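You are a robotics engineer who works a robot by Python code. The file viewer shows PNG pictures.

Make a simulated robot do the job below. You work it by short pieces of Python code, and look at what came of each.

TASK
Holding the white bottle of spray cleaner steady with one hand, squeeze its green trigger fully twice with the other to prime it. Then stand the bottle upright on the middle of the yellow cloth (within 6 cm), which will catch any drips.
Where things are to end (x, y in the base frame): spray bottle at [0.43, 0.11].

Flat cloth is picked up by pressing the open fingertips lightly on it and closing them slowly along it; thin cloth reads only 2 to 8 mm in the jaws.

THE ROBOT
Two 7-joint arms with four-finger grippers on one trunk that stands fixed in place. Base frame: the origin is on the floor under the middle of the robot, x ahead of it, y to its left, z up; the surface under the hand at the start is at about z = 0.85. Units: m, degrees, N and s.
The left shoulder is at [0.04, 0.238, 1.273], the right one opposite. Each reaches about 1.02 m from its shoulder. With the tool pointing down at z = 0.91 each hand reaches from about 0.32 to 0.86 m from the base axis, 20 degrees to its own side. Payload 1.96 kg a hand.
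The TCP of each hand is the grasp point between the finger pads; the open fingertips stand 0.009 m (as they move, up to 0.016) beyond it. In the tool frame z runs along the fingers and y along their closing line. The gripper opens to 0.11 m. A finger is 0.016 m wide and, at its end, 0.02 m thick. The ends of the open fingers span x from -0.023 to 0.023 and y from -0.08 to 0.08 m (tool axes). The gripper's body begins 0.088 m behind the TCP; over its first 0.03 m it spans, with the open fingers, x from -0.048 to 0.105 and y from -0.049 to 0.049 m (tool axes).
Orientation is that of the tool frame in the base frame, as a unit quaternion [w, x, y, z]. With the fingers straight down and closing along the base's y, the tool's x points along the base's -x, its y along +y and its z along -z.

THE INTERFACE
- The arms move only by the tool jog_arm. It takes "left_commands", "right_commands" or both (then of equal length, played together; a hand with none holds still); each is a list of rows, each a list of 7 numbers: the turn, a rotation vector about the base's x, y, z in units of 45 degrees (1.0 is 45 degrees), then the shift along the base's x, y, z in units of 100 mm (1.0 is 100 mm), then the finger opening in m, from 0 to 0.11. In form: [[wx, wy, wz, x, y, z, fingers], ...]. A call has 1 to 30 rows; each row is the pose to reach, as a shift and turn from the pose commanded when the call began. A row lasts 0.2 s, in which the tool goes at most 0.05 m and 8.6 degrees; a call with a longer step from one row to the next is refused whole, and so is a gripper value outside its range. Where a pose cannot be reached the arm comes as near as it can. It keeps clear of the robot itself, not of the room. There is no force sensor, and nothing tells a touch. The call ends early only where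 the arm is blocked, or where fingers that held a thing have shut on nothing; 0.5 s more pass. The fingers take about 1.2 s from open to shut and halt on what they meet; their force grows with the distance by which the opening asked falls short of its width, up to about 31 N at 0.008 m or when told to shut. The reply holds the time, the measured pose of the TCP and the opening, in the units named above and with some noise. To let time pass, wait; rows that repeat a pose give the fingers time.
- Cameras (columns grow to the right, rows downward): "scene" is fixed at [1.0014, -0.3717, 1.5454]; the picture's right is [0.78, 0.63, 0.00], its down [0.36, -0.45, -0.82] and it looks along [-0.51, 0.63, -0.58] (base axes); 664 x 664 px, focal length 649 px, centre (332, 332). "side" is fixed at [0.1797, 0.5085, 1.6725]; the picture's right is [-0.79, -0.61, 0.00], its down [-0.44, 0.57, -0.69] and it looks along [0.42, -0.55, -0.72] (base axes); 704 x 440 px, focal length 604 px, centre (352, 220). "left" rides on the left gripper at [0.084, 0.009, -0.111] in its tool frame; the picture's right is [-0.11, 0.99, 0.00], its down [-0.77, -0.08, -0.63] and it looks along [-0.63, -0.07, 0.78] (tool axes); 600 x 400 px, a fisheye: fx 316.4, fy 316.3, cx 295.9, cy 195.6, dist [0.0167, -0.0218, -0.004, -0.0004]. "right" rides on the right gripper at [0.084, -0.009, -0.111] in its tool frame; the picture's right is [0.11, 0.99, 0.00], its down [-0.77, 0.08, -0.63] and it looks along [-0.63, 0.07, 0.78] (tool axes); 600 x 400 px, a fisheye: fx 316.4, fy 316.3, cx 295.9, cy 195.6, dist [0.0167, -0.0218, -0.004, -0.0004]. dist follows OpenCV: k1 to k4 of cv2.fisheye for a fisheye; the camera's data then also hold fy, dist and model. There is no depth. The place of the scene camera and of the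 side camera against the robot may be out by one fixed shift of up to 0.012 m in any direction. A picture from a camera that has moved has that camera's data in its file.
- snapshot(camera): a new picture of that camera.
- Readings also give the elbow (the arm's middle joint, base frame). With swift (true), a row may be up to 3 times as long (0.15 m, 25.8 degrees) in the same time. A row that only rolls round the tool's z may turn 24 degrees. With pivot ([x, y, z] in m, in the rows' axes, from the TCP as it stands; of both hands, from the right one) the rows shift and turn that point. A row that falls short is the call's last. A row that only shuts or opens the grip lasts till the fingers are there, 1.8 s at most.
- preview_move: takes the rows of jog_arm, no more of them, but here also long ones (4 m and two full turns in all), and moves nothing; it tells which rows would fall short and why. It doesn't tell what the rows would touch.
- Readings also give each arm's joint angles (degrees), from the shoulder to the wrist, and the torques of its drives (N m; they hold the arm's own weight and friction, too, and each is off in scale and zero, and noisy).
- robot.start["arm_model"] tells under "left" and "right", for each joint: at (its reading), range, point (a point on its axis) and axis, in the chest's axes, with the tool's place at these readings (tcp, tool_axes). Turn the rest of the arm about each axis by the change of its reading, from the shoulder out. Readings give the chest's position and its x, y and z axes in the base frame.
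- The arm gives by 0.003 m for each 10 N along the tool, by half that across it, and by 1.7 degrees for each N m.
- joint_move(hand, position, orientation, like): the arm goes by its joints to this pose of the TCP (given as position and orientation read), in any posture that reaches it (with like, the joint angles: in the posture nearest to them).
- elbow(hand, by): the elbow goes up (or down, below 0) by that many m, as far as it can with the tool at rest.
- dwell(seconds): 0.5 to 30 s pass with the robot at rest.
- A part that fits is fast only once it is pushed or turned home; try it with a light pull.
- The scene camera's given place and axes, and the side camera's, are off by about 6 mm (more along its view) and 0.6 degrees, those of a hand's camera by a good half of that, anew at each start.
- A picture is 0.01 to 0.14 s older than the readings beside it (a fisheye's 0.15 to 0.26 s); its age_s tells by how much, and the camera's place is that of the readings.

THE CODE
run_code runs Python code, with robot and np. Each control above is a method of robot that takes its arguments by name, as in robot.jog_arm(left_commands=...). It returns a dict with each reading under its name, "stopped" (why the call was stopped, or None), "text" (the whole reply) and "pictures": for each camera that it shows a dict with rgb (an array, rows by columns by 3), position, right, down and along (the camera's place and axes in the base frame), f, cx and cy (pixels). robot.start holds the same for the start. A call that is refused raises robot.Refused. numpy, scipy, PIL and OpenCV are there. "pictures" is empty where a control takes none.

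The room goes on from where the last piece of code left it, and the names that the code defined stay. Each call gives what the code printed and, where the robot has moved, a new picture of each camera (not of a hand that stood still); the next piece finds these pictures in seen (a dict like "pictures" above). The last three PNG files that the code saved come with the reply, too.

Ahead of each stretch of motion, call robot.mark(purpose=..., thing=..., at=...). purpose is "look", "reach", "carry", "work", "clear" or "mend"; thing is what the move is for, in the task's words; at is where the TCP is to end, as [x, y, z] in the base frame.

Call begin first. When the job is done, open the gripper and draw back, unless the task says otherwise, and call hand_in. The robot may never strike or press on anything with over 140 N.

Request:
begin()

```text
The code runs in /workdir/runs/start0.
time: 0.0
left_position: [0.4627, 0.255, 1.1461]
left_orientation: [0.0, -0.092, 0.996, 0.001]
left_grip_width: 0.1102
left_joint angles: [98.4, 52.6, -83.6, 124.4, -119.8, 120.9, -138.0]
left_joint torques: [22.27, -1.95, 9.27, -1.81, 0.17, 0.3, 0.1]
left_elbow: [0.3302, 0.572, 1.3183]
right_position: [0.4289, -0.1237, 1.1407]
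right_orientation: [-0.001, -0.09, 0.996, 0.0]
right_grip_width: 0.1101
right_joint angles: [96.1, 35.0, -80.7, 127.5, -118.9, 119.6, -137.4]
right_joint torques: [23.16, -0.6, 9.54, -1.22, -0.04, 0.14, 0.15]
right_elbow: [0.4185, -0.4645, 1.3187]
chest position: [-0.0004, -0.0, 1.2738]
chest axes: [[1.0, 0.0, 0.0], [0.0, 1.0, 0.0], [0.0, 0.0, 1.0]]
at 0 s; pictures: scene, right, left, side
```

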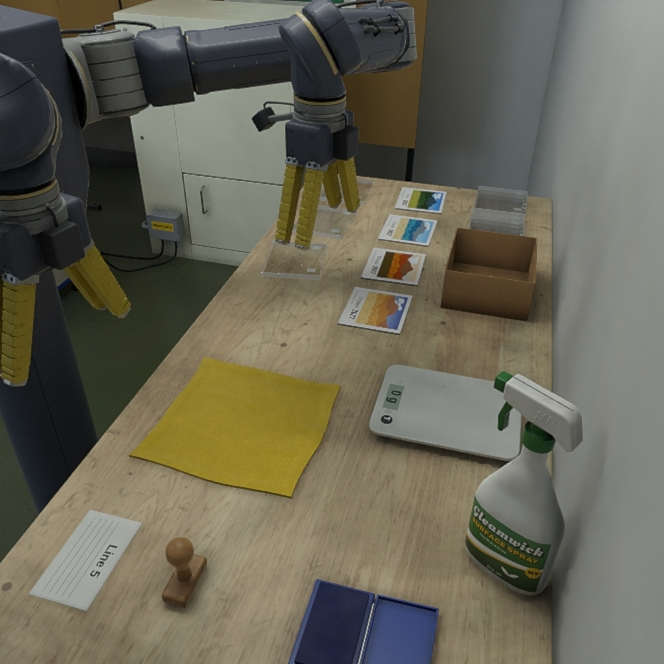

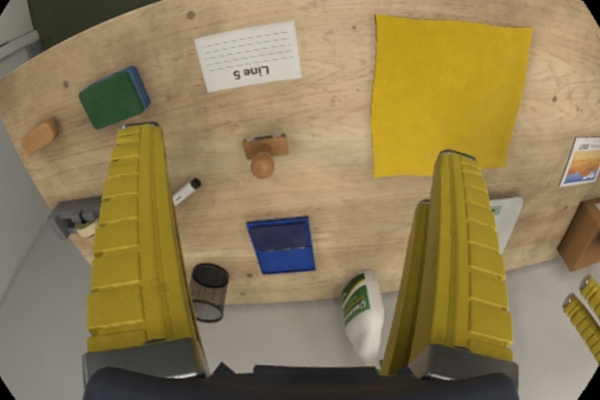

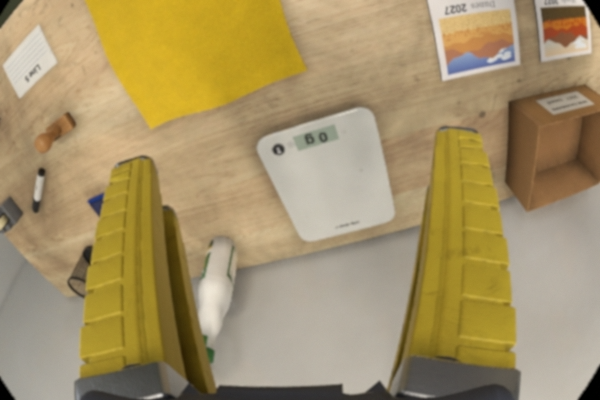

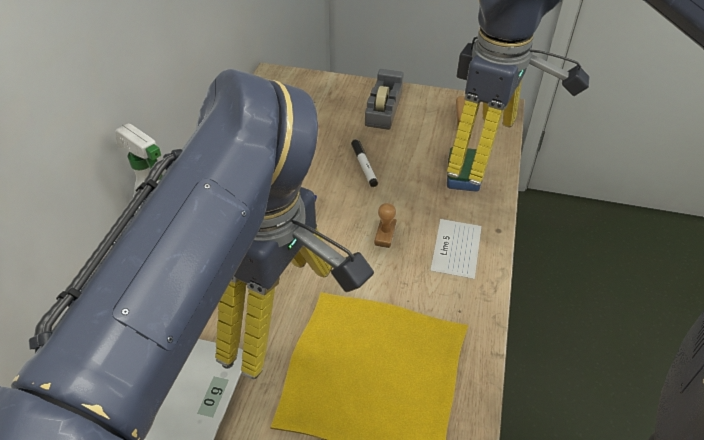

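```python
import json, cv2
from PIL import Image
s=robot.start
print(s.keys())
print(s['arm_model'])
for k,p in s['pictures'].items():
    print(k,{a:(b if a!='rgb' else b.shape) for a,b in p.items()})
def crop(p,box,sc,name):
    im=Image.fromarray(p['rgb']).crop(box)
    im=im.resize((im.width*sc,im.height*sc),Image.BICUBIC); im.save(name)
P0=s['pictures']
crop(P0['scene'],(440,350,620,610),4,'a.png')
crop(P0['side'],(90,100,210,220),7,'b.png')
crop(P0['right'],(310,250,430,390),6,'c.png')
```

```text
dict_keys(['stopped', 'text', 'time', 'left_position', 'left_orientation', 'left_grip_width', 'left_joint angles', 'left_joint torques', 'left_elbow', 'right_position', 'right_orientation', 'right_grip_width', 'right_joint angles', 'right_joint torques', 'right_elbow', 'chest position', 'chest axes', 'pictures', 'arm_model'])
{'left': {'at': [98.37, 52.57, -83.63, 124.36, -119.75, 120.9, -138.05], 'range': [[-66.0, 170.0], [-23.0, 147.0], [-147.0, 147.0], [2.0, 144.0], [-164.0, 164.0], [-164.0, 164.0], [-172.0, 172.0]], 'point': [[0.04, 0.1611, 0.0], [0.04, 0.2383, 0.0], [0.1198, 0.3437, 0.0117], [0.3314, 0.5697, 0.0466], [0.3942, 0.4761, 0.0681], [0.4623, 0.2549, 0.0998], [0.4623, 0.2549, 0.0448]], 'axis': [[0.0, -1.0, 0.0], [-0.1456, 0.0, 0.9893], [-0.6014, -0.7941, -0.0885], [0.2319, -0.0674, -0.9704], [-0.2918, 0.9468, -0.1355], [0.452, 0.739, 0.4995], [0.0003, 0.0008, 1.0]], 'slides': [False, False, False, False, False, False, False], 'tcp': [0.4623, 0.2547, -0.1281], 'tool_axes': [[-0.9833, -0.1822, 0.0004], [-0.1822, 0.9833, -0.0007], [-0.0003, -0.0008, -1.0]]}, 'right': {'at': [96.06, 35.02, -80.72, 127.51, -118.86, 119.64, -137.37], 'range': [[-66.0, 170.0], [-23.0, 147.0], [-147.0, 147.0], [2.0, 144.0], [-164.0, 164.0], [-164.0, 164.0], [-172.0, 172.0]], 'point':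 [[0.04, -0.1611, 0.0], [0.04, -0.2383, 0.0], [0.1481, -0.3145, 0.0115], [0.4185, -0.4655, 0.0455], [0.4439, -0.3554, 0.0656], [0.4293, -0.124, 0.0941], [0.4292, -0.124, 0.0391]], 'axis': [[0.0, -1.0, 0.0], [0.1055, 0.0, -0.9944], [0.8144, -0.5738, 0.0864], [-0.1961, -0.132, 0.9716], [-0.0627, 0.9906, 0.1219], [-0.6915, 0.5226, -0.4987], [-0.0012, 0.0012, -1.0]], 'slides': [False, False, False, False, False, False, False], 'tcp': [0.429, -0.1238, -0.1337], 'tool_axes': [[-0.9839, -0.1788, 0.001], [-0.1788, 0.9839, 0.0014], [-0.0012, 0.0012, -1.0]]}}
scene {'position': array([ 1.0014, -0.3717,  1.5454]), 'right': array([0.7761, 0.6306, 0.    ]), 'down': array([ 0.3647, -0.4488, -0.8158]), 'along': array([-0.5145,  0.6332, -0.5783]), 'f': 649.4, 'cx': 332.0, 'cy': 332.0, 'age_s': 0.03, 'rgb': (664, 664, 3)}
right {'position': array([ 0.3488, -0.148 ,  1.2487]), 'right': array([-0.283 ,  0.9592,  0.0019]), 'down': array([0.7456, 0.2188, 0.6294]), 'along': array([ 0.6032,  0.1795, -0.7771]), 'f': 316.4, 'cx': 295.9, 'cy': 195.6, 'fy': 316.3, 'dist': array([ 0.0167, -0.0218, -0.004 , -0.0004]), 'model': 'fisheye', 'age_s': 0.178, 'rgb': (400, 600, 3)}
left {'position': array([0.379 , 0.2475, 1.2562]), 'right': array([-0.0761,  0.9971, -0.002 ]), 'down': array([0.7745, 0.0604, 0.6297]), 'along': array([ 0.6281,  0.0464, -0.7768]), 'f': 316.4, 'cx': 295.9, 'cy': 195.6, 'fy': 316.3, 'dist': array([ 0.0167, -0.0218, -0.004 , -0.0004]), 'model': 'fisheye', 'age_s': 0.221, 'rgb': (400, 600, 3)}
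side {'position': array([0.1797, 0.5085, 1.6725]), 'right': array([-0.7921, -0.6104,  0.    ]), 'down': array([-0.44 ,  0.571, -0.693]), 'along': array([ 0.423 , -0.549 , -0.7209]), 'f': 604.4, 'cx': 352.0, 'cy': 220.0, 'age_s': 0.021, 'rgb': (440, 704, 3)}
at 0 s; pictures: a.png, b.png, c.png
```

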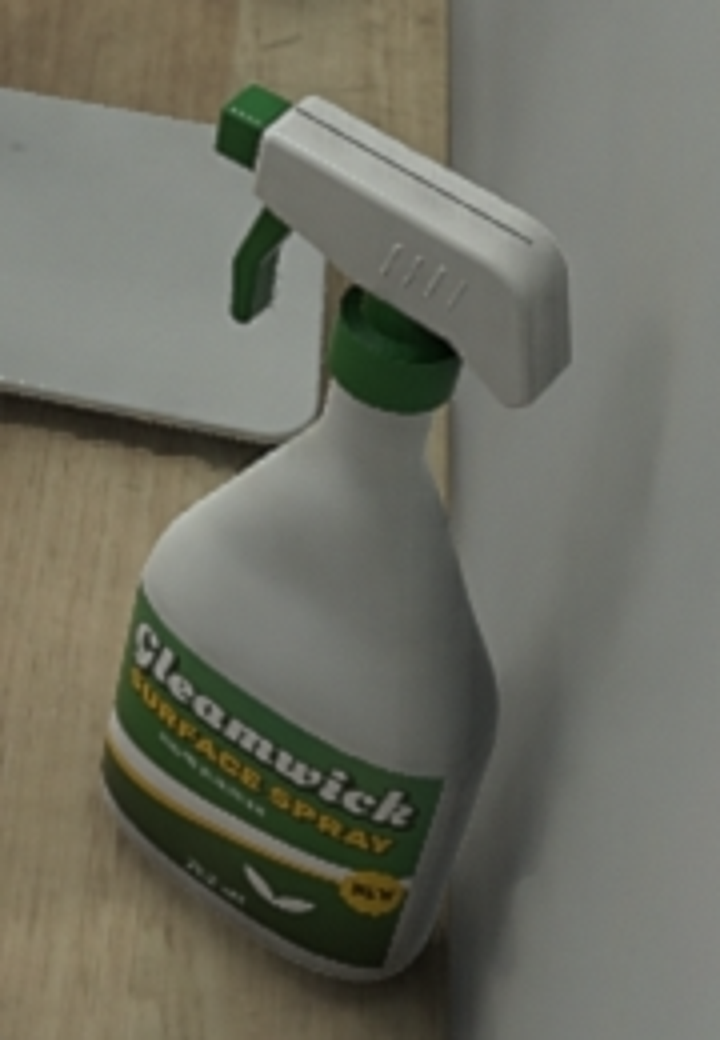

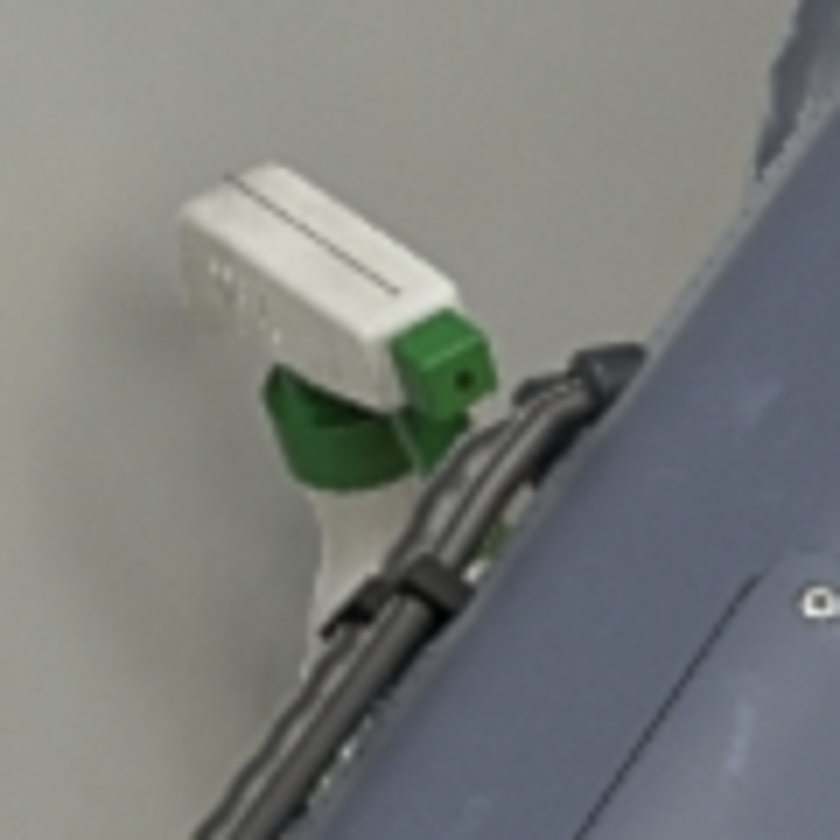

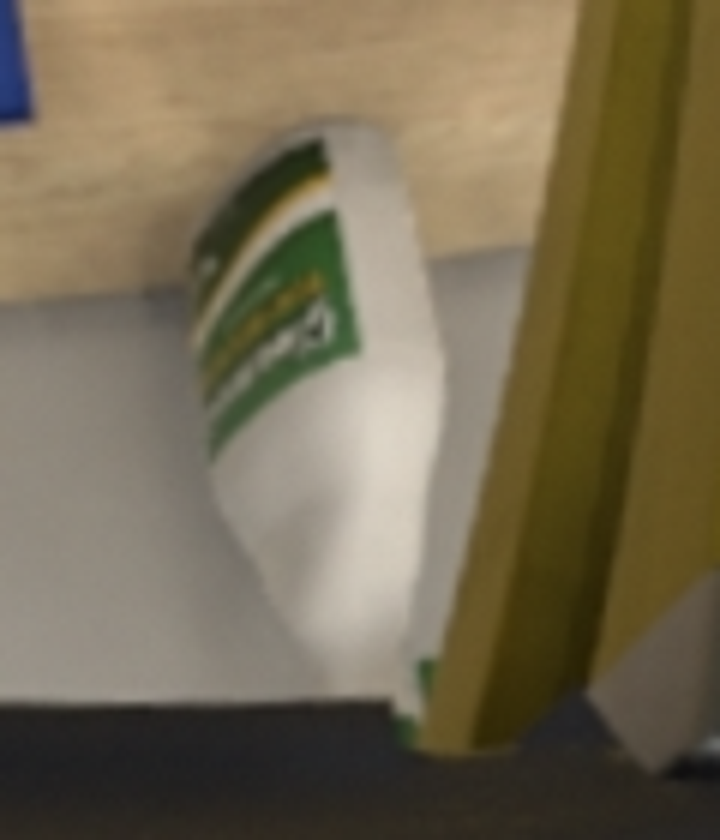

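```python
from scipy.spatial.transform import Rotation as Rot
np.set_printoptions(precision=4,suppress=True)
def ray(p,u,v):
    if p.get('model')=='fisheye':
        K=np.array([[p['f'],0,p['cx']],[0,p['fy'],p['cy']],[0,0,1.]])
        xy=cv2.fisheye.undistortPoints(np.array([[[u,v]]],float),K,np.array(p['dist'],float))[0,0]
    else: xy=[(u-p['cx'])/p['f'],(v-p['cy'])/p['f']]
    d=xy[0]*np.array(p['right'])+xy[1]*np.array(p['down'])+np.array(p['along'])
    return np.array(p['position']),d/np.linalg.norm(d)
def proj(p,X):
    X=np.atleast_2d(X)-np.array(p['position'])
    c=np.stack([X@np.array(p['right']),X@np.array(p['down']),X@np.array(p['along'])],1)
    if p.get('model')=='fisheye':
        r=np.hypot(c[:,0],c[:,1]); th=np.arctan2(r,c[:,2]); k=p['dist']
        td=th*(1+k[0]*th**2+k[1]*th**4+k[2]*th**6+k[3]*th**8)
        return np.stack([p['cx']+p['f']*td*c[:,0]/np.maximum(r,1e-9),p['cy']+p['fy']*td*c[:,1]/np.maximum(r,1e-9)],1)
    return np.stack([p['cx']+p['f']*c[:,0]/c[:,2],p['cy']+p['f']*c[:,1]/c[:,2]],1)
def onz(p,u,v,z):
    o,d=ray(p,u,v); return o+d*(z-o[2])/d[2]
def tri(*obs):
    A=np.zeros((3,3));b=np.zeros(3);R=[]
    for p,u,v in obs:
        o,d=ray(p,u,v);M=np.eye(3)-np.outer(d,d);A+=M;b+=M@o;R.append((o,M))
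    X=np.linalg.solve(A,b); return X,[round(float(np.linalg.norm(M@(X-o))),4) for o,M in R]
sc,sd,rc,lc=P0['scene'],P0['side'],P0['right'],P0['left']
print('cloth corners')
print(tri((sc,130,455),(sd,467,324),(rc,376,15)))
print(tri((sc,292,496),(sd,320,293),(rc,374,177),(lc,151,128)))
print(tri((sc,340,385),(sd,271,427),(rc,507,167),(lc,305,69)))
print(tri((sc,207,358),(rc,532,28)))
print('card',tri((sc,89,511),(sd,479,278),(rc,294,21)),tri((sc,142,523),(sd,431,271),(rc,301,78)),tri((sc,86,610),(sd,440,220),(rc,207,92)))
print('wall edge',[onz(sc,u,v,.85) for u,v in [(552,200),(552,400),(552,660)]], [onz(sd,u,v,.85) for u,v in [(260,64),(200,339)]],[onz(rc,u,v,.85) for u,v in [(240,304),(330,299),(520,268)]])
print('near edge',[onz(sd,u,v,.85) for u,v in [(527,90),(503,439)]])
def S(u,v): return (sc,440+u/4-.375,350+v/4-.375)
def D(u,v): return (sd,90+u/7-.43,100+v/7-.43)
print('line front',tri(S(297,108),D(400,294)))
print('line back',tri(S(533,243),D(227,177)))
print('nozzle top front near-right(-y) corner',tri(S(222,110),D(484,337)))
print('nozzle top front +y corner',tri(S(254,86),D(425,370)))
print('collar',tri(S(395,355),D(345,440)))
```

```text
cloth corners
(array([ 0.3634, -0.0428,  0.8611]), [0.0026, 0.0072, 0.005])
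(array([0.5898, 0.0505, 0.8565]), [0.0012, 0.0084, 0.0056, 0.0045])
(array([0.4943, 0.2732, 0.8579]), [0.0006, 0.0083, 0.0062, 0.0063])
(array([0.2639, 0.1869, 0.8494]), [0.0031, 0.0031])
card (array([ 0.3995, -0.136 ,  0.8581]), [0.0019, 0.002, 0.0015]) (array([ 0.4704, -0.1037,  0.8555]), [0.0034, 0.0063, 0.0034]) (array([ 0.5214, -0.219 ,  0.8558]), [0.005, 0.0084, 0.004])
wall edge [array([0.4523, 1.2098, 0.85  ]), array([0.7778, 0.4663, 0.85  ]), array([0.9541, 0.0638, 0.85  ])] [array([ 1.1769, -0.4072,  0.85  ]), array([0.6935, 0.2369, 0.85  ])] [array([ 1.0176, -0.0899,  0.85  ]), array([0.933 , 0.1079, 0.85  ]), array([0.7267, 0.5723, 0.85  ])]
near edge [array([ 0.5944, -0.712 ,  0.85  ]), array([0.2353, 0.09  , 0.85  ])]
line front (array([0.8236, 0.1474, 1.1262]), [0.0039, 0.0039])
line back (array([0.8891, 0.1416, 1.1218]), [0.0038, 0.0038])
nozzle top front near-right(-y) corner (array([0.8063, 0.1418, 1.1201]), [0.0039, 0.0039])
nozzle top front +y corner (array([0.8079, 0.156 , 1.12  ]), [0.0036, 0.0036])
collar (array([0.8639, 0.1467, 1.065 ]), [0.0053, 0.0053])
at 0 s; pictures: none, as the robot has not moved
```

```python
def snap(cam,n=6):
    ps=[robot.snapshot(camera=cam)['pictures'][cam] for _ in range(n)]
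    p=dict(ps[0]); p['rgb']=np.mean([q['rgb'].astype(float) for q in ps],0).round().astype(np.uint8)
    for k in ['position','right','down','along']: p[k]=np.mean([q[k] for q in ps],0)
    return p
A0={c:snap(c) for c in ['scene','side','left','right']}
from PIL import ImageDraw
def gcrop(p,box,s,name,step=10,pts=None,gain=1.0,lines=None):
    a=np.clip(p['rgb'].astype(float)*gain,0,255).astype(np.uint8)
    im=Image.fromarray(a).crop(box); im=im.resize((im.width*s,im.height*s),Image.LANCZOS)
    d=ImageDraw.Draw(im)
    f=lambda u,v:((u-box[0]+.5)*s,(v-box[1]+.5)*s)
    if step:
        for u in range(-(-box[0]//step)*step,box[2],step):
            x=f(u,0)[0]; d.text((x-8,0),str(u),fill=(255,0,0))
            for v in range(-(-box[1]//step)*step,box[3],step):
                y=f(0,v)[1]; d.ellipse((x-1,y-1,x+1,y+1),fill=(255,0,0))
        for v in range(-(-box[1]//step)*step,box[3],step): d.text((0,f(0,v)[1]-5),str(v),fill=(255,0,0))
    if pts is not None:
        for u,v in pts:
            x,y=f(u,v); d.ellipse((x-1.5,y-1.5,x+1.5,y+1.5),fill=(0,255,255))
    if lines is not None:
        for L in lines: d.line([f(u,v) for u,v in L],fill=(255,0,255),width=1)
    im.save(name)
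gcrop(A0['scene'],(480,360,600,480),8,'a.png',gain=1.4)
gcrop(A0['scene'],(450,450,590,610),7,'b.png',gain=1.4)
gcrop(A0['left'],(170,220,270,380),6,'c.png',gain=1.2)
```

```text
at 0 s; pictures: a.png, b.png, c.png
```

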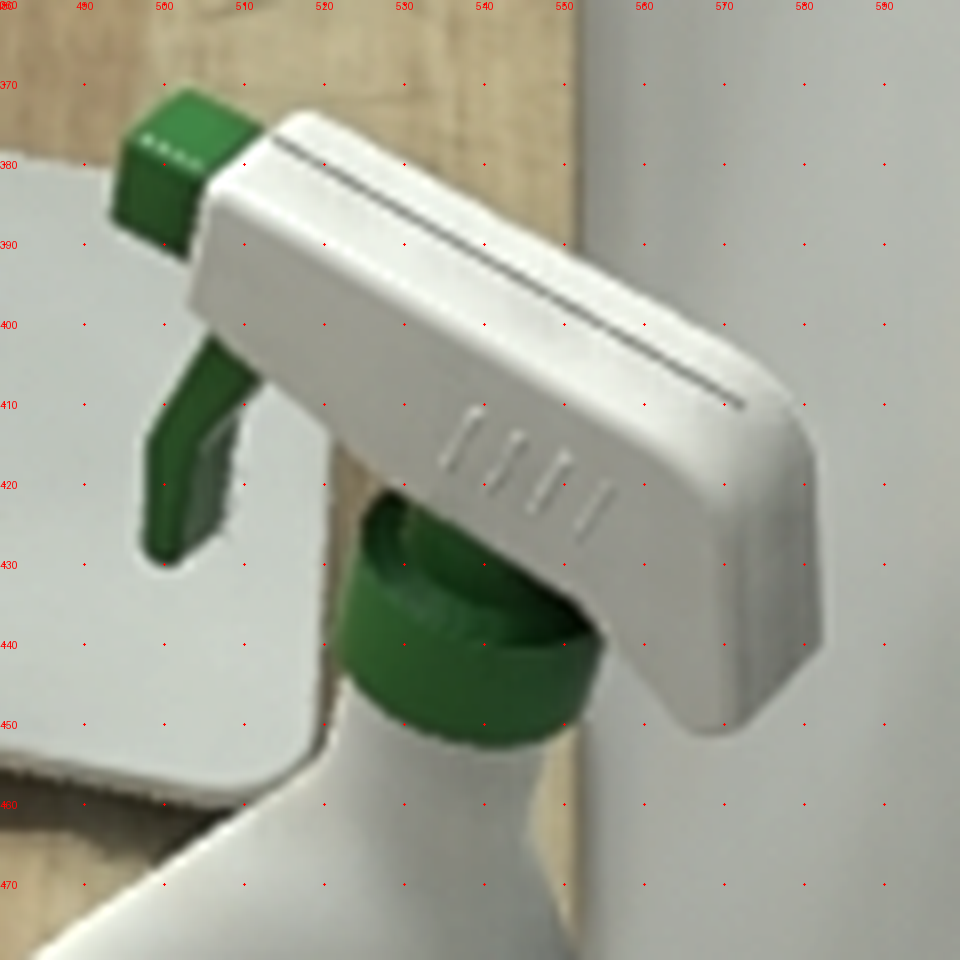

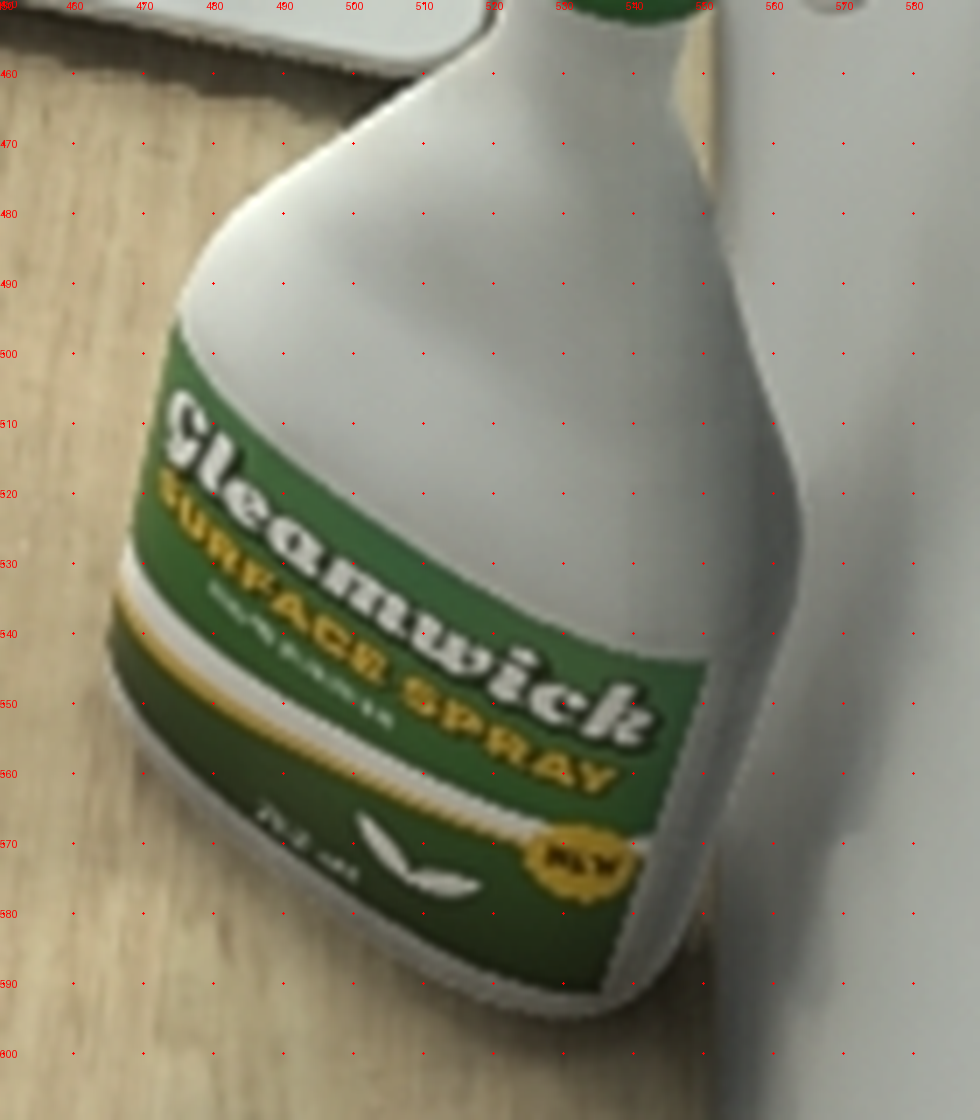

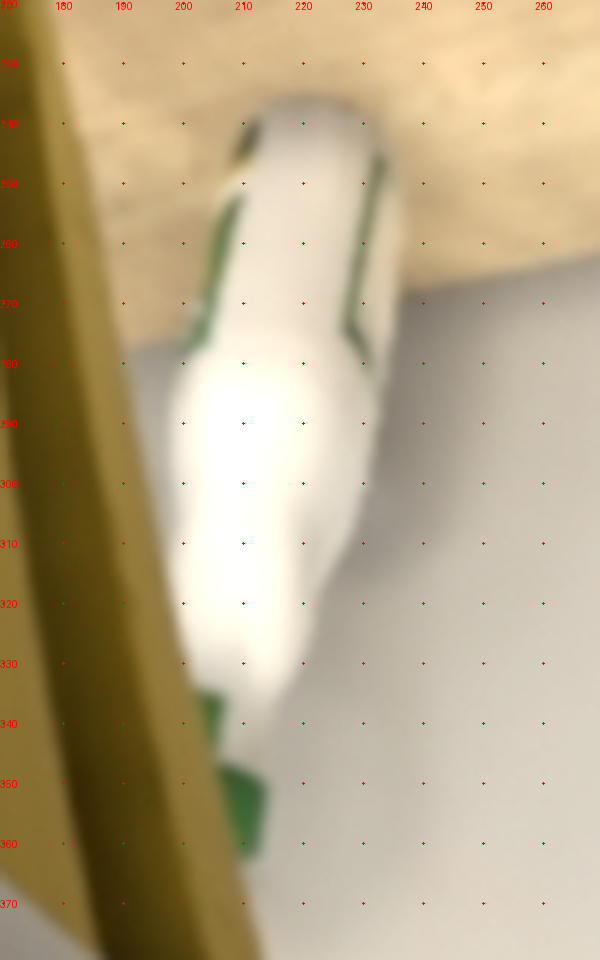

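```python
# tiles of candidate corners
feat={
'cl1':{'scene':(130,455),'side':(467,324),'right':(376,15)},
'cl2':{'scene':(292,496),'side':(320,293),'right':(374,177),'left':(151,128)},
'cl3':{'scene':(340,385),'side':(271,427),'right':(507,167),'left':(305,69)},
'cl4':{'scene':(207,358),'right':(532,28)},
'ca1':{'scene':(89,511),'side':(477,278),'right':(294,21),'left':(39,25)},
'ca2':{'scene':(142,523),'side':(431,271),'right':(301,78),'left':(58,62)},
'ca3':{'scene':(86,610),'side':(440,220),'right':(207,92),'left':(21,98)},
'ca4':{'scene':(30,593),'side':(481,226),'right':(195,38),'left':(3,65)},
'p1':{'scene':(402,333),'right':(560,186),'left':(444,80)},
'p2':{'scene':(412,296),'right':(596,181),'left':(521,65)},
}
def tiles(items,name,r=10,s=10,ncol=6):
    W=2*r*s; n=len(items); im=Image.new('RGB',(W*ncol,W*(-(-n//ncol))))
    for i,(lab,p,u,v) in enumerate(items):
        u0,v0=int(round(u)),int(round(v))
        t=Image.fromarray(p['rgb']).crop((u0-r,v0-r,u0+r,v0+r)).resize((W,W),Image.BICUBIC)
        d=ImageDraw.Draw(t); x=(u-u0+r+.5)*s;y=(v-v0+r+.5)*s
        d.ellipse((x-2,y-2,x+2,y+2),fill=(255,0,0)); d.text((2,2),f'{lab} {u},{v}',fill=(255,0,0)); d.rectangle((0,0,W,W),outline=(0,0,0))
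        im.paste(t,(i%ncol*W,i//ncol*W))
    im.save(name)
tiles([(k+c,A0[c],*uv) for k,f in feat.items() for c,uv in f.items()],'a.png',r=8,s=12)
gcrop(A0['side'],(105,110,175,190),12,'b.png',gain=1.1)
gcrop(A0['right'],(330,260,400,380),9,'c.png',gain=1.3)
```

```text
at 0 s; pictures: a.png, b.png, c.png
```

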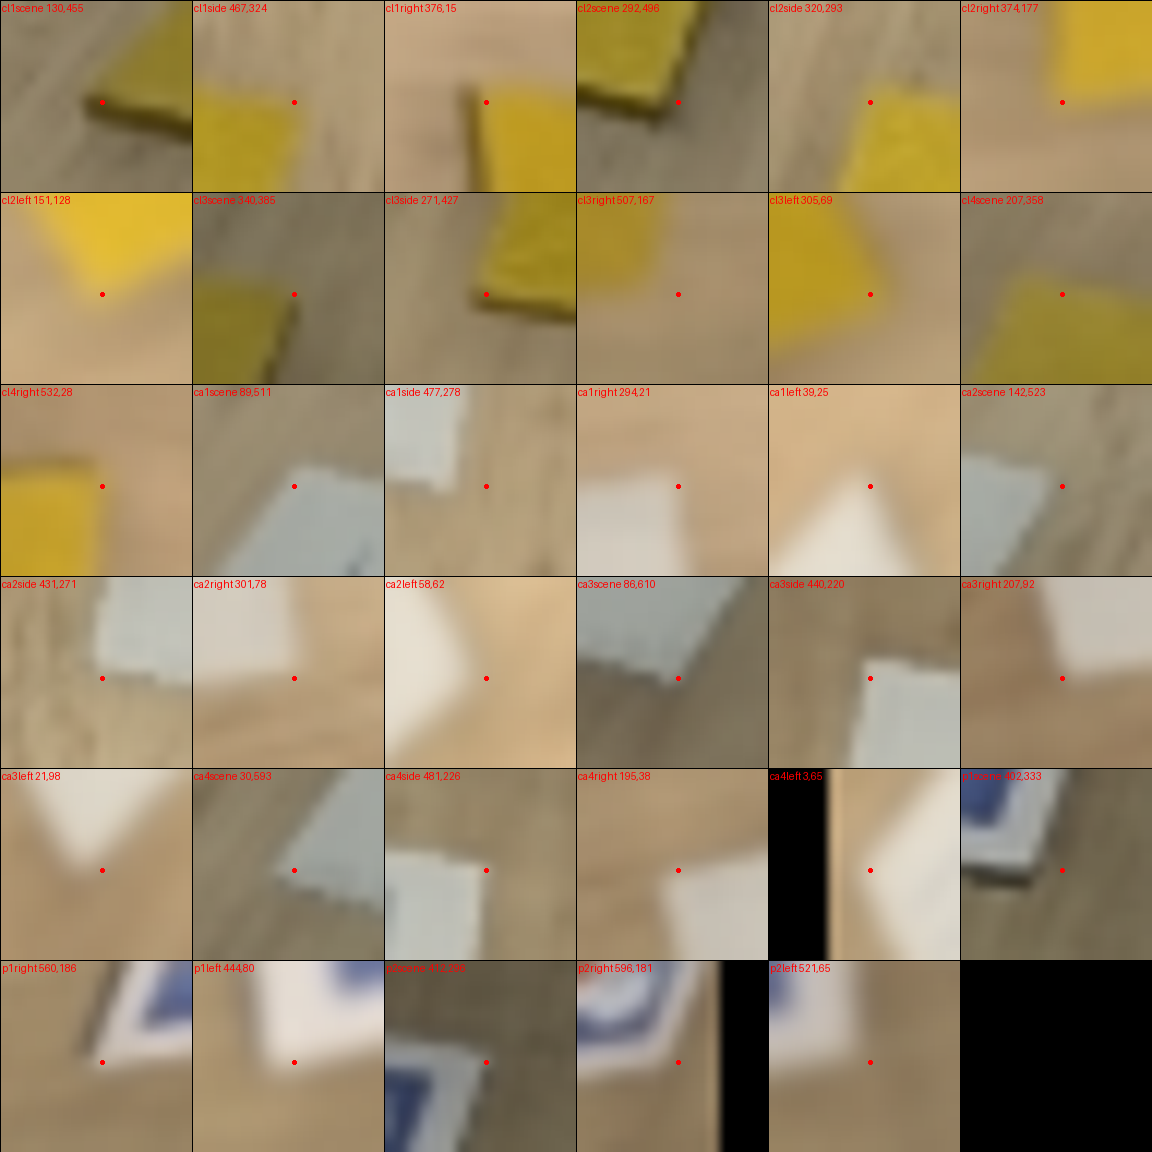

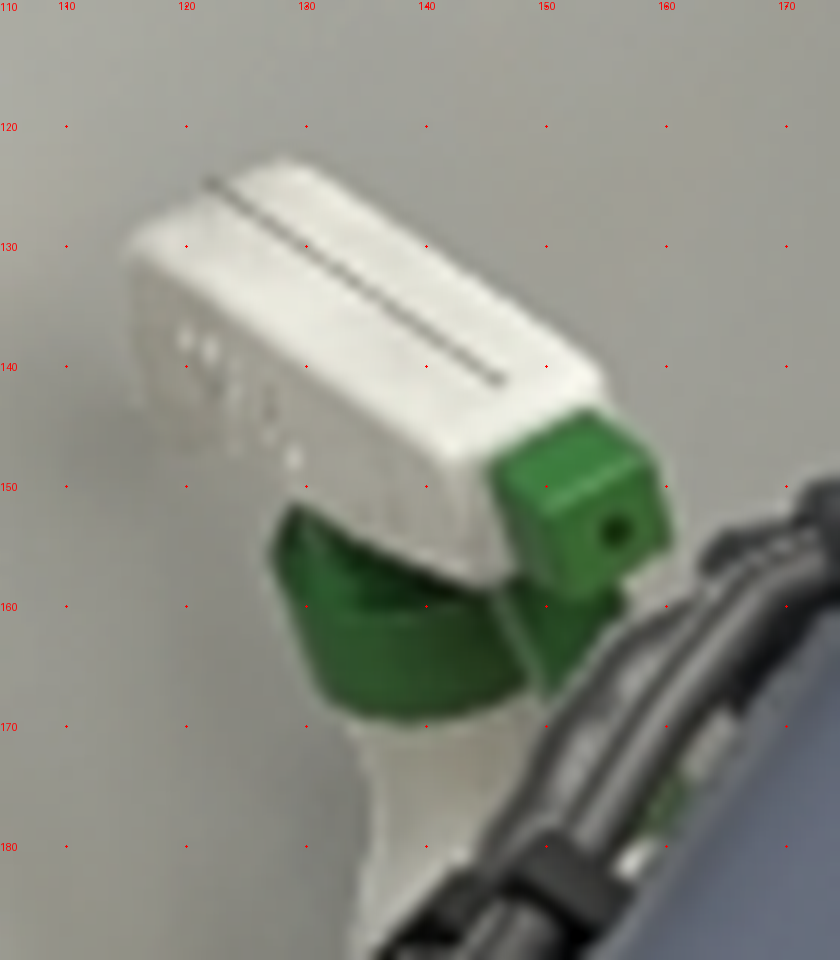

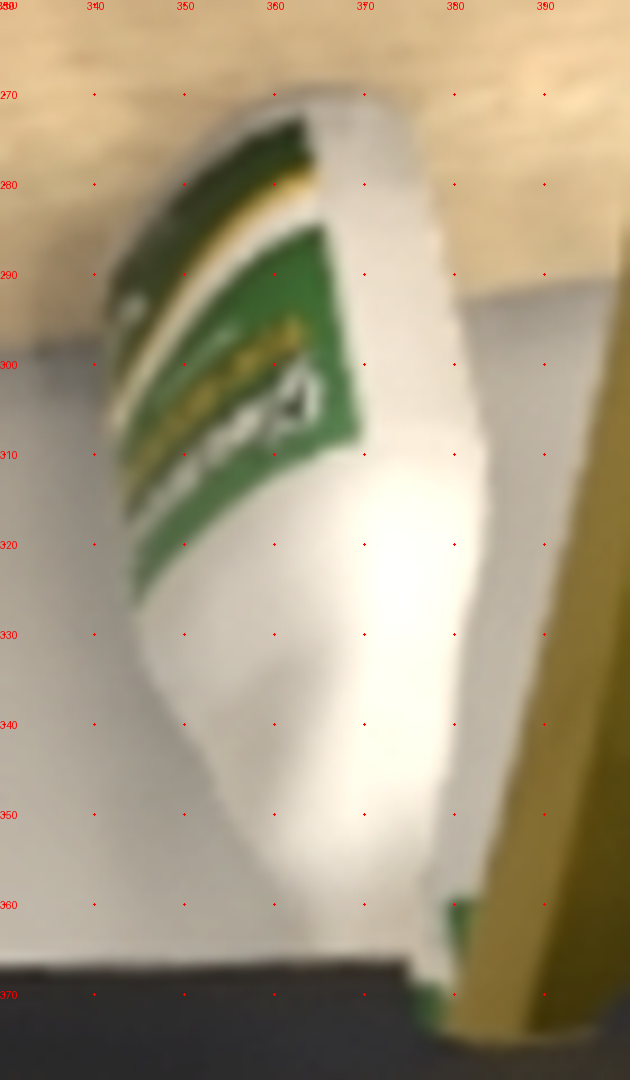

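```python
from scipy.optimize import least_squares
feat={
'cl1':{'scene':(128.7,454.3),'side':(467.9,323.8),'right':(375.2,13.8)},
'cl2':{'scene':(290.7,496.3),'side':(319.6,291.8),'right':(372.8,177.2),'left':(150.5,129)},
'cl3':{'scene':(340,384.5),'side':(270.2,426.8),'right':(504.7,166.7),'left':(307,69.7)},
'cl4':{'scene':(203.7,356.5),'right':(532.2,26.8)},
'ca1':{'scene':(89,509.2),'side':(474,278.3),'right':(293.6,19.8),'left':(38.7,23.3)},
'ca2':{'scene':(141.3,521.8),'side':(430.2,270.3),'right':(301.3,77.4),'left':(57,61.5)},
'ca3':{'scene':(85.8,610.7),'side':(439.6,218.5),'right':(207.2,92.1),'left':(19.3,98.4)},
'ca4':{'scene':(28.2,593.3),'side':(481,225.6),'right':(193.7,38.3),'left':(2.2,65)},
'p1':{'scene':(399.6,333.3),'right':(559,186.6),'left':(442,81.1)},
'p2':{'scene':(412.2,295.3),'right':(594.8,181),'left':(520,64.3)},
'lf':{'scene':(513.6,376.4),'side':(146.6,141.5)},
'lb':{'scene':(572.4,410.2),'side':(121.7,124.4)},
'n1':{'scene':(495.2,376.4),'side':(158.7,147.5)},
'n2':{'scene':(503,370.5),'side':(149.9,152.3)},
'lab1':{'right':(369.8,308.3),'left':(204,277.5)},
'lab2':{'right':(363.3,272.2),'left':(213,239)},
'lab3':{'right':(365.5,284.3),'left':(210,251.5)},
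}
cams=['scene','side','left','right']
def adj(p,x):
    q=dict(p); R=Rot.from_rotvec(x[3:6]).as_matrix()
    q['position']=np.array(p['position'])+x[:3]
    for k in ['right','down','along']: q[k]=R@np.array(p[k])
    return q
names=list(feat)
X0=np.array([tri(*[(A0[c],*uv) for c,uv in feat[k].items()])[0] for k in names])
def res(x):
    r=[];X=x[25:].reshape(-1,3)
    for i,c in enumerate(cams):
        q=adj(A0[c],x[6*i:6*i+6])
        for j,k in enumerate(names):
            if c in feat[k]: r+=list((proj(q,X[j])[0]-feat[k][c])/0.5)
        r+=list(x[6*i:6*i+3]/(0.008 if i<2 else 0.0025))+list(x[6*i+3:6*i+6]/np.radians(0.45 if i<2 else .3))
    for j,k in enumerate(names):
        if k[:2]=='ca': r.append((X[j,2]-x[24])/0.0005)
        if k[:2]=='cl': r.append((X[j,2]-x[24]-0.003)/0.002)
    r.append((x[24]-.85)/.005)
    return np.array(r)
o=least_squares(res,np.r_[np.zeros(24),.85,X0.ravel()],x_scale=.01)
print(o.cost,o.x[24]); 
CAL={c:o.x[6*i:6*i+6] for i,c in enumerate(cams)}
for c in cams: print(c,CAL[c][:3],np.degrees(CAL[c][3:]))
XF=dict(zip(names,o.x[25:].reshape(-1,3)))
for k in names: print(k,XF[k])
C0={c:adj(A0[c],CAL[c]) for c in cams}
print('cloth mid',np.mean([XF['cl%d'%i] for i in (1,2,3,4)],0))
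a=onz(C0['scene'],513.6,376.4,XF['lf'][2]);b=onz(C0['scene'],572.4,410.2,XF['lf'][2]);print(a,b,np.degrees(np.arctan2(*(b-a)[1::-1])))
a=onz(C0['side'],146.6,141.5,XF['lf'][2]);b=onz(C0['side'],121.7,124.4,XF['lf'][2]);print(a,b,np.degrees(np.arctan2(*(b-a)[1::-1])))
zt=o.x[24]
print('wall edge',[onz(C0['scene'],u,v,zt) for u,v in [(551.5,370),(552,600)]],[onz(C0['right'],u,v,zt) for u,v in [(330,298.5),(397,290.5)]],[onz(C0['left'],u,v,zt) for u,v in [(192,277),(269,261.5)]])
```

```text
9.003184770598834 0.852474716224436
scene [-0.0018 -0.004  -0.0062] [ 0.5461 -0.3676  0.3514]
side [-0.0055 -0.0046 -0.0041] [-0.1027  0.1714 -0.0751]
left [ 0.0001  0.002  -0.0023] [ 0.0472  0.1505 -0.0465]
right [ 0.0006 -0.0012  0.0027] [-0.0551 -0.1235 -0.112 ]
cl1 [ 0.3601 -0.0464  0.8565]
cl2 [0.5893 0.0475 0.8546]
cl3 [0.4932 0.2722 0.8555]
cl4 [0.2653 0.1786 0.8549]
ca1 [ 0.3995 -0.1375  0.8524]
ca2 [ 0.4691 -0.1066  0.8527]
ca3 [ 0.5218 -0.2233  0.8524]
ca4 [ 0.4514 -0.2537  0.8525]
p1 [0.4833 0.4592 0.8534]
p2 [0.4273 0.585  0.8529]
lf [0.8186 0.1434 1.1227]
lb [0.8842 0.1374 1.1189]
n1 [0.8014 0.138  1.117 ]
n2 [0.8029 0.1524 1.1168]
lab1 [0.8067 0.1293 0.9516]
lab2 [0.8064 0.1286 0.8643]
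lab3 [0.8065 0.1289 0.8948]
cloth mid [0.427  0.113  0.8554]
[0.8185 0.1434 1.1227] [0.8852 0.1327 1.1227] -9.055336961035243
[0.8187 0.1434 1.1227] [0.8793 0.14   1.1227] -3.265250661263632
wall edge [array([0.7426, 0.5381, 0.8525]), array([0.9246, 0.1301, 0.8525])] [array([0.9346, 0.1051, 0.8525]), array([0.869 , 0.25  , 0.8525])] [array([0.9506, 0.0615, 0.8525]), array([0.8748, 0.2327, 0.8525])]
at 0 s; pictures: none, as the robot has not moved
```

```python
zt=0.8525
# body fit: superellipse prism; label edge points (on the surface, at heights z1/z0) and silhouettes
top_sc=[(474.8,494.5),(480,505),(490,514.5),(500,521.5),(510,528),(520,534.3),(530,540),(540,543.2),(550.5,543.6)]
bot_sc=[(465.3,545.5),(470,553.5),(480,563),(490,571),(500,578),(510,584.5),(520,589.3),(528,591.3),(535.3,591.3)]
top_r=[(369.8,308.3),(360,312.3),(350,320.8),(344.5,327.5)]
bot_r=[(363.3,272.2),(355,276.7),(347,284)]
top_l=[(204,277.5),(226.5,275.5)]
sil=[('scene',471.5,510),('scene',466.5,535),('scene',559.5,547),('scene',552,569),('right',381.5,300),('right',378.7,285),('left',236,265),('left',234.3,278),('left',198,283)]
def bframe(h): return np.array([np.cos(h),np.sin(h),0]),np.array([-np.sin(h),np.cos(h),0])
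def resb(x):
    cx,cy,h,a,b,n,z0,z1=x; f,l=bframe(h); c=np.array([cx,cy,0]); r=[]
    def dist(P):
        P=np.atleast_2d(P)-c; u=P@f; w=P@l; s=(abs(u/a)**n+abs(w/b)**n)**(1/n)
        g=np.hypot(abs(u/a/s)**(n-1)/a,abs(w/b/s)**(n-1)/b); return (s-1)/g
    for cam,L,z in [('scene',top_sc,z1),('scene',bot_sc,z0),('right',top_r,z1),('right',bot_r,z0),('left',top_l,z1)]:
        for u,v in L: r.append(dist(onz(C0[cam],u,v,z))[0])
    for cam,u,v in sil:
        o_,d=ray(C0[cam],u,v); r.append(dist(o_+np.linspace(.4,1.1,1400)[:,None]*d).min())
    return np.array(r)*1000
ob=least_squares(resb,[.857,.14,np.radians(175),.053,.027,2.8,.864,.952],x_scale=[.01,.01,.1,.01,.01,1,.01,.01])
print(ob.x,np.degrees(ob.x[2]),ob.fun.round(1))
hB=np.radians(174.5); fB,lB=bframe(hB); cB=np.array([ob.x[0],ob.x[1],zt])
def onplane(p,u,v,w,c=None,f=None,l=None):
    c=cB if c is None else c; f=fB if f is None else f; l=lB if l is None else l
    o_,d=ray(p,u,v); t=(w-(o_-c)@l)/(d@l); P=o_+t*d-c; return np.array([P@f,P@l,P[2]])
for k in ['lf','lb','n1','n2']: P=XF[k]-cB; print(k,P@fB,P@lB,P[2])
w0=(XF['lf']-cB)@lB
for nm,u,v,w in [('trig top front',506,401.5,.007),('trig knee front',498,414,.007),('trig tip front',497.3,427.5,.007),('trig tip',500,430.3,.007),('trig tip back',502.5,428,.007),('trig knee back',504.5,415,.007),('trig top back',512,406.7,.007),('trig tip far back',507.8,424.5,-.004),
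  ('head front bottom',503,398,.013),('head bottom mid',528,420.5,.013),('head bottom 2',551,434,.013),('tail bottom',566,450.5,.013),('tail bottom back',572,450.3,.011),('tail back far',582.3,440,-.011),('tail top',576,421,0),
  ('collar L',522,441,0),('collar R',555,440,0),('collar bottom near',538,452.5,.017),('collar top near',541,439.7,.017),('neck L',520.5,453,0),('neck R',545.5,462,0)]:
    print(nm,onplane(C0['scene'],u,v,w+w0))
```

```text
[0.8569 0.1421 2.9985 0.0554 0.0293 2.3028 0.861  0.9481] 171.8020628319621 [ 0.5  1.7  1.  -0.2 -0.9 -0.7  0.3  0.1 -0.7  2.3  2.8  1.6  1.   0.4
  0.8  1.   0.6 -0.  -2.9 -1.1 -2.9 -0.4 -1.8 -1.8 -2.  -0.5  8.2 -1.7
 -1.8  0.2  0.1 -2.5 -2.  -0.8 -0.   3.5]
lf 0.038281797792151455 0.002392960177238646 0.2702470035684017
lb -0.02766890385071962 0.0020680276095740163 0.26641145637436825
n1 0.05487863435907169 0.009443510875122584 0.2645050393076691
n2 0.054731062359361315 -0.005089510529254344 0.2643238765805691
trig top front [0.0373 0.0094 0.2413]
trig knee front [0.0432 0.0094 0.22  ]
trig tip front [0.0407 0.0094 0.2021]
trig tip [0.037  0.0094 0.2005]
trig tip back [0.0348 0.0094 0.2054]
trig knee back [0.0358 0.0094 0.2234]
trig top back [0.0297 0.0094 0.2389]
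trig tip far back [ 0.0348 -0.0016  0.2032]
head front bottom [0.0386 0.0154 0.2489]
head bottom mid [0.0072 0.0154 0.2385]
head bottom 2 [-0.0188  0.0154  0.2377]
tail bottom [-0.0372  0.0154  0.2282]
tail bottom back [-0.042   0.0134  0.2305]
tail back far [-0.0417 -0.0086  0.2291]
tail top [-0.0339  0.0024  0.2567]
collar L [0.0134 0.0024 0.1964]
collar R [-0.0197  0.0024  0.2211]
collar bottom near [-0.0126  0.0194  0.2104]
collar top near [-0.0121  0.0194  0.228 ]
neck L [0.0118 0.0024 0.1796]
neck R [-0.0165  0.0024  0.1871]
at 0 s; pictures: none, as the robot has not moved
```

```python
top_l=[(204,277.5)]
ob=least_squares(resb,[.857,.14,np.radians(175),.053,.027,2.8,.864,.952],x_scale=[.01,.01,.1,.01,.01,1,.01,.01])
print(ob.x,np.degrees(ob.x[2]),ob.fun.round(1))
cB=np.array([ob.x[0],ob.x[1],zt]); hB=ob.x[2]; fB,lB=bframe(hB); aB,bB,nB=ob.x[3:6]
def ring(a,b,n,z,f0=0):
    t=np.linspace(0,2*np.pi,60); return np.stack([f0+a*np.sign(np.cos(t))*abs(np.cos(t))**(2/n),b*np.sign(np.sin(t))*abs(np.sin(t))**(2/n),z+0*t],1)
RB=np.stack([fB,lB,[0,0,1]],1)
M=[ring(aB,bB,nB,z) for z in (0.012,.099,.12)]+[ring(.017,.017,2,z,-.003) for z in (.205,.222)]
gcrop(C0['scene'],(440,360,600,610),4,'a.png',gain=1.4,lines=[proj(C0['scene'],cB+m@RB.T) for m in M],step=0)
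gcrop(C0['right'],(330,260,400,380),7,'b.png',gain=1.2,lines=[proj(C0['right'],cB+m@RB.T) for m in M],step=0)
gcrop(C0['side'],(420,0,620,200),5,'c.png',gain=1.2,step=20)
for k in ['lf','lb','n1','n2']: P=XF[k]-cB; print(k,P@fB,P@lB,P[2])
print('scale',[onz(C0['scene'],u,v,zt+.018) for u,v in [(389,363),(368,431),(517,460)]],[onz(C0['left'],u,v,zt+.018) for u,v in [(254,140),(372,104),(397,221),(303,243)]])
print('stamp',tri((C0['scene'],179,550),(C0['side'],387,211),(C0['right'],262,166)))
print('inkpad',[tri((C0['scene'],*a),(C0['right'],*b)) for a,b in [((317,579),(309,216)),((439,608),(315,269))]])
```

```text
[0.8586 0.1407 3.0465 0.0526 0.0295 2.8731 0.8633 0.9508] 174.5503465736578 [-0.2  0.2  0.6  0.3  0.   0.   0.6  0.2 -0.2  0.6  0.9  0.8  1.1  0.8
  0.8  0.5  0.   0.   1.  -0.4 -1.5 -1.8  0.2 -2.5 -1.5 -0.2 -0.5 -0.6
  0.1  0.1 -0.1  0.3 -0.5  0.3  0.6]
lf 0.04011005810818622 0.0010733988041037755 0.2702470035684017
lb -0.025840903595775372 0.0008064181248069441 0.26641145637436825
n1 0.05671308368071218 0.008109362917893832 0.2645050393076691
n2 0.05655274137784239 -0.0064235232022506064 0.2643238765805691
scale [array([0.532 , 0.3548, 0.8705]), array([0.6029, 0.2015, 0.8705]), array([0.7979, 0.2898, 0.8705])] [array([0.5934, 0.2073, 0.8705]), array([0.5261, 0.3603, 0.8705]), array([0.7305, 0.4509, 0.8705]), array([0.795 , 0.2933, 0.8705])]
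stamp (array([ 0.5791, -0.1274,  0.9127]), [0.0008, 0.0007, 0.0004])
inkpad [(array([ 0.6971, -0.024 ,  0.8528]), [0.0003, 0.0003]), (array([0.8301, 0.0329, 0.8575]), [0.001, 0.001])]
at 0 s; pictures: a.png, b.png, c.png
```

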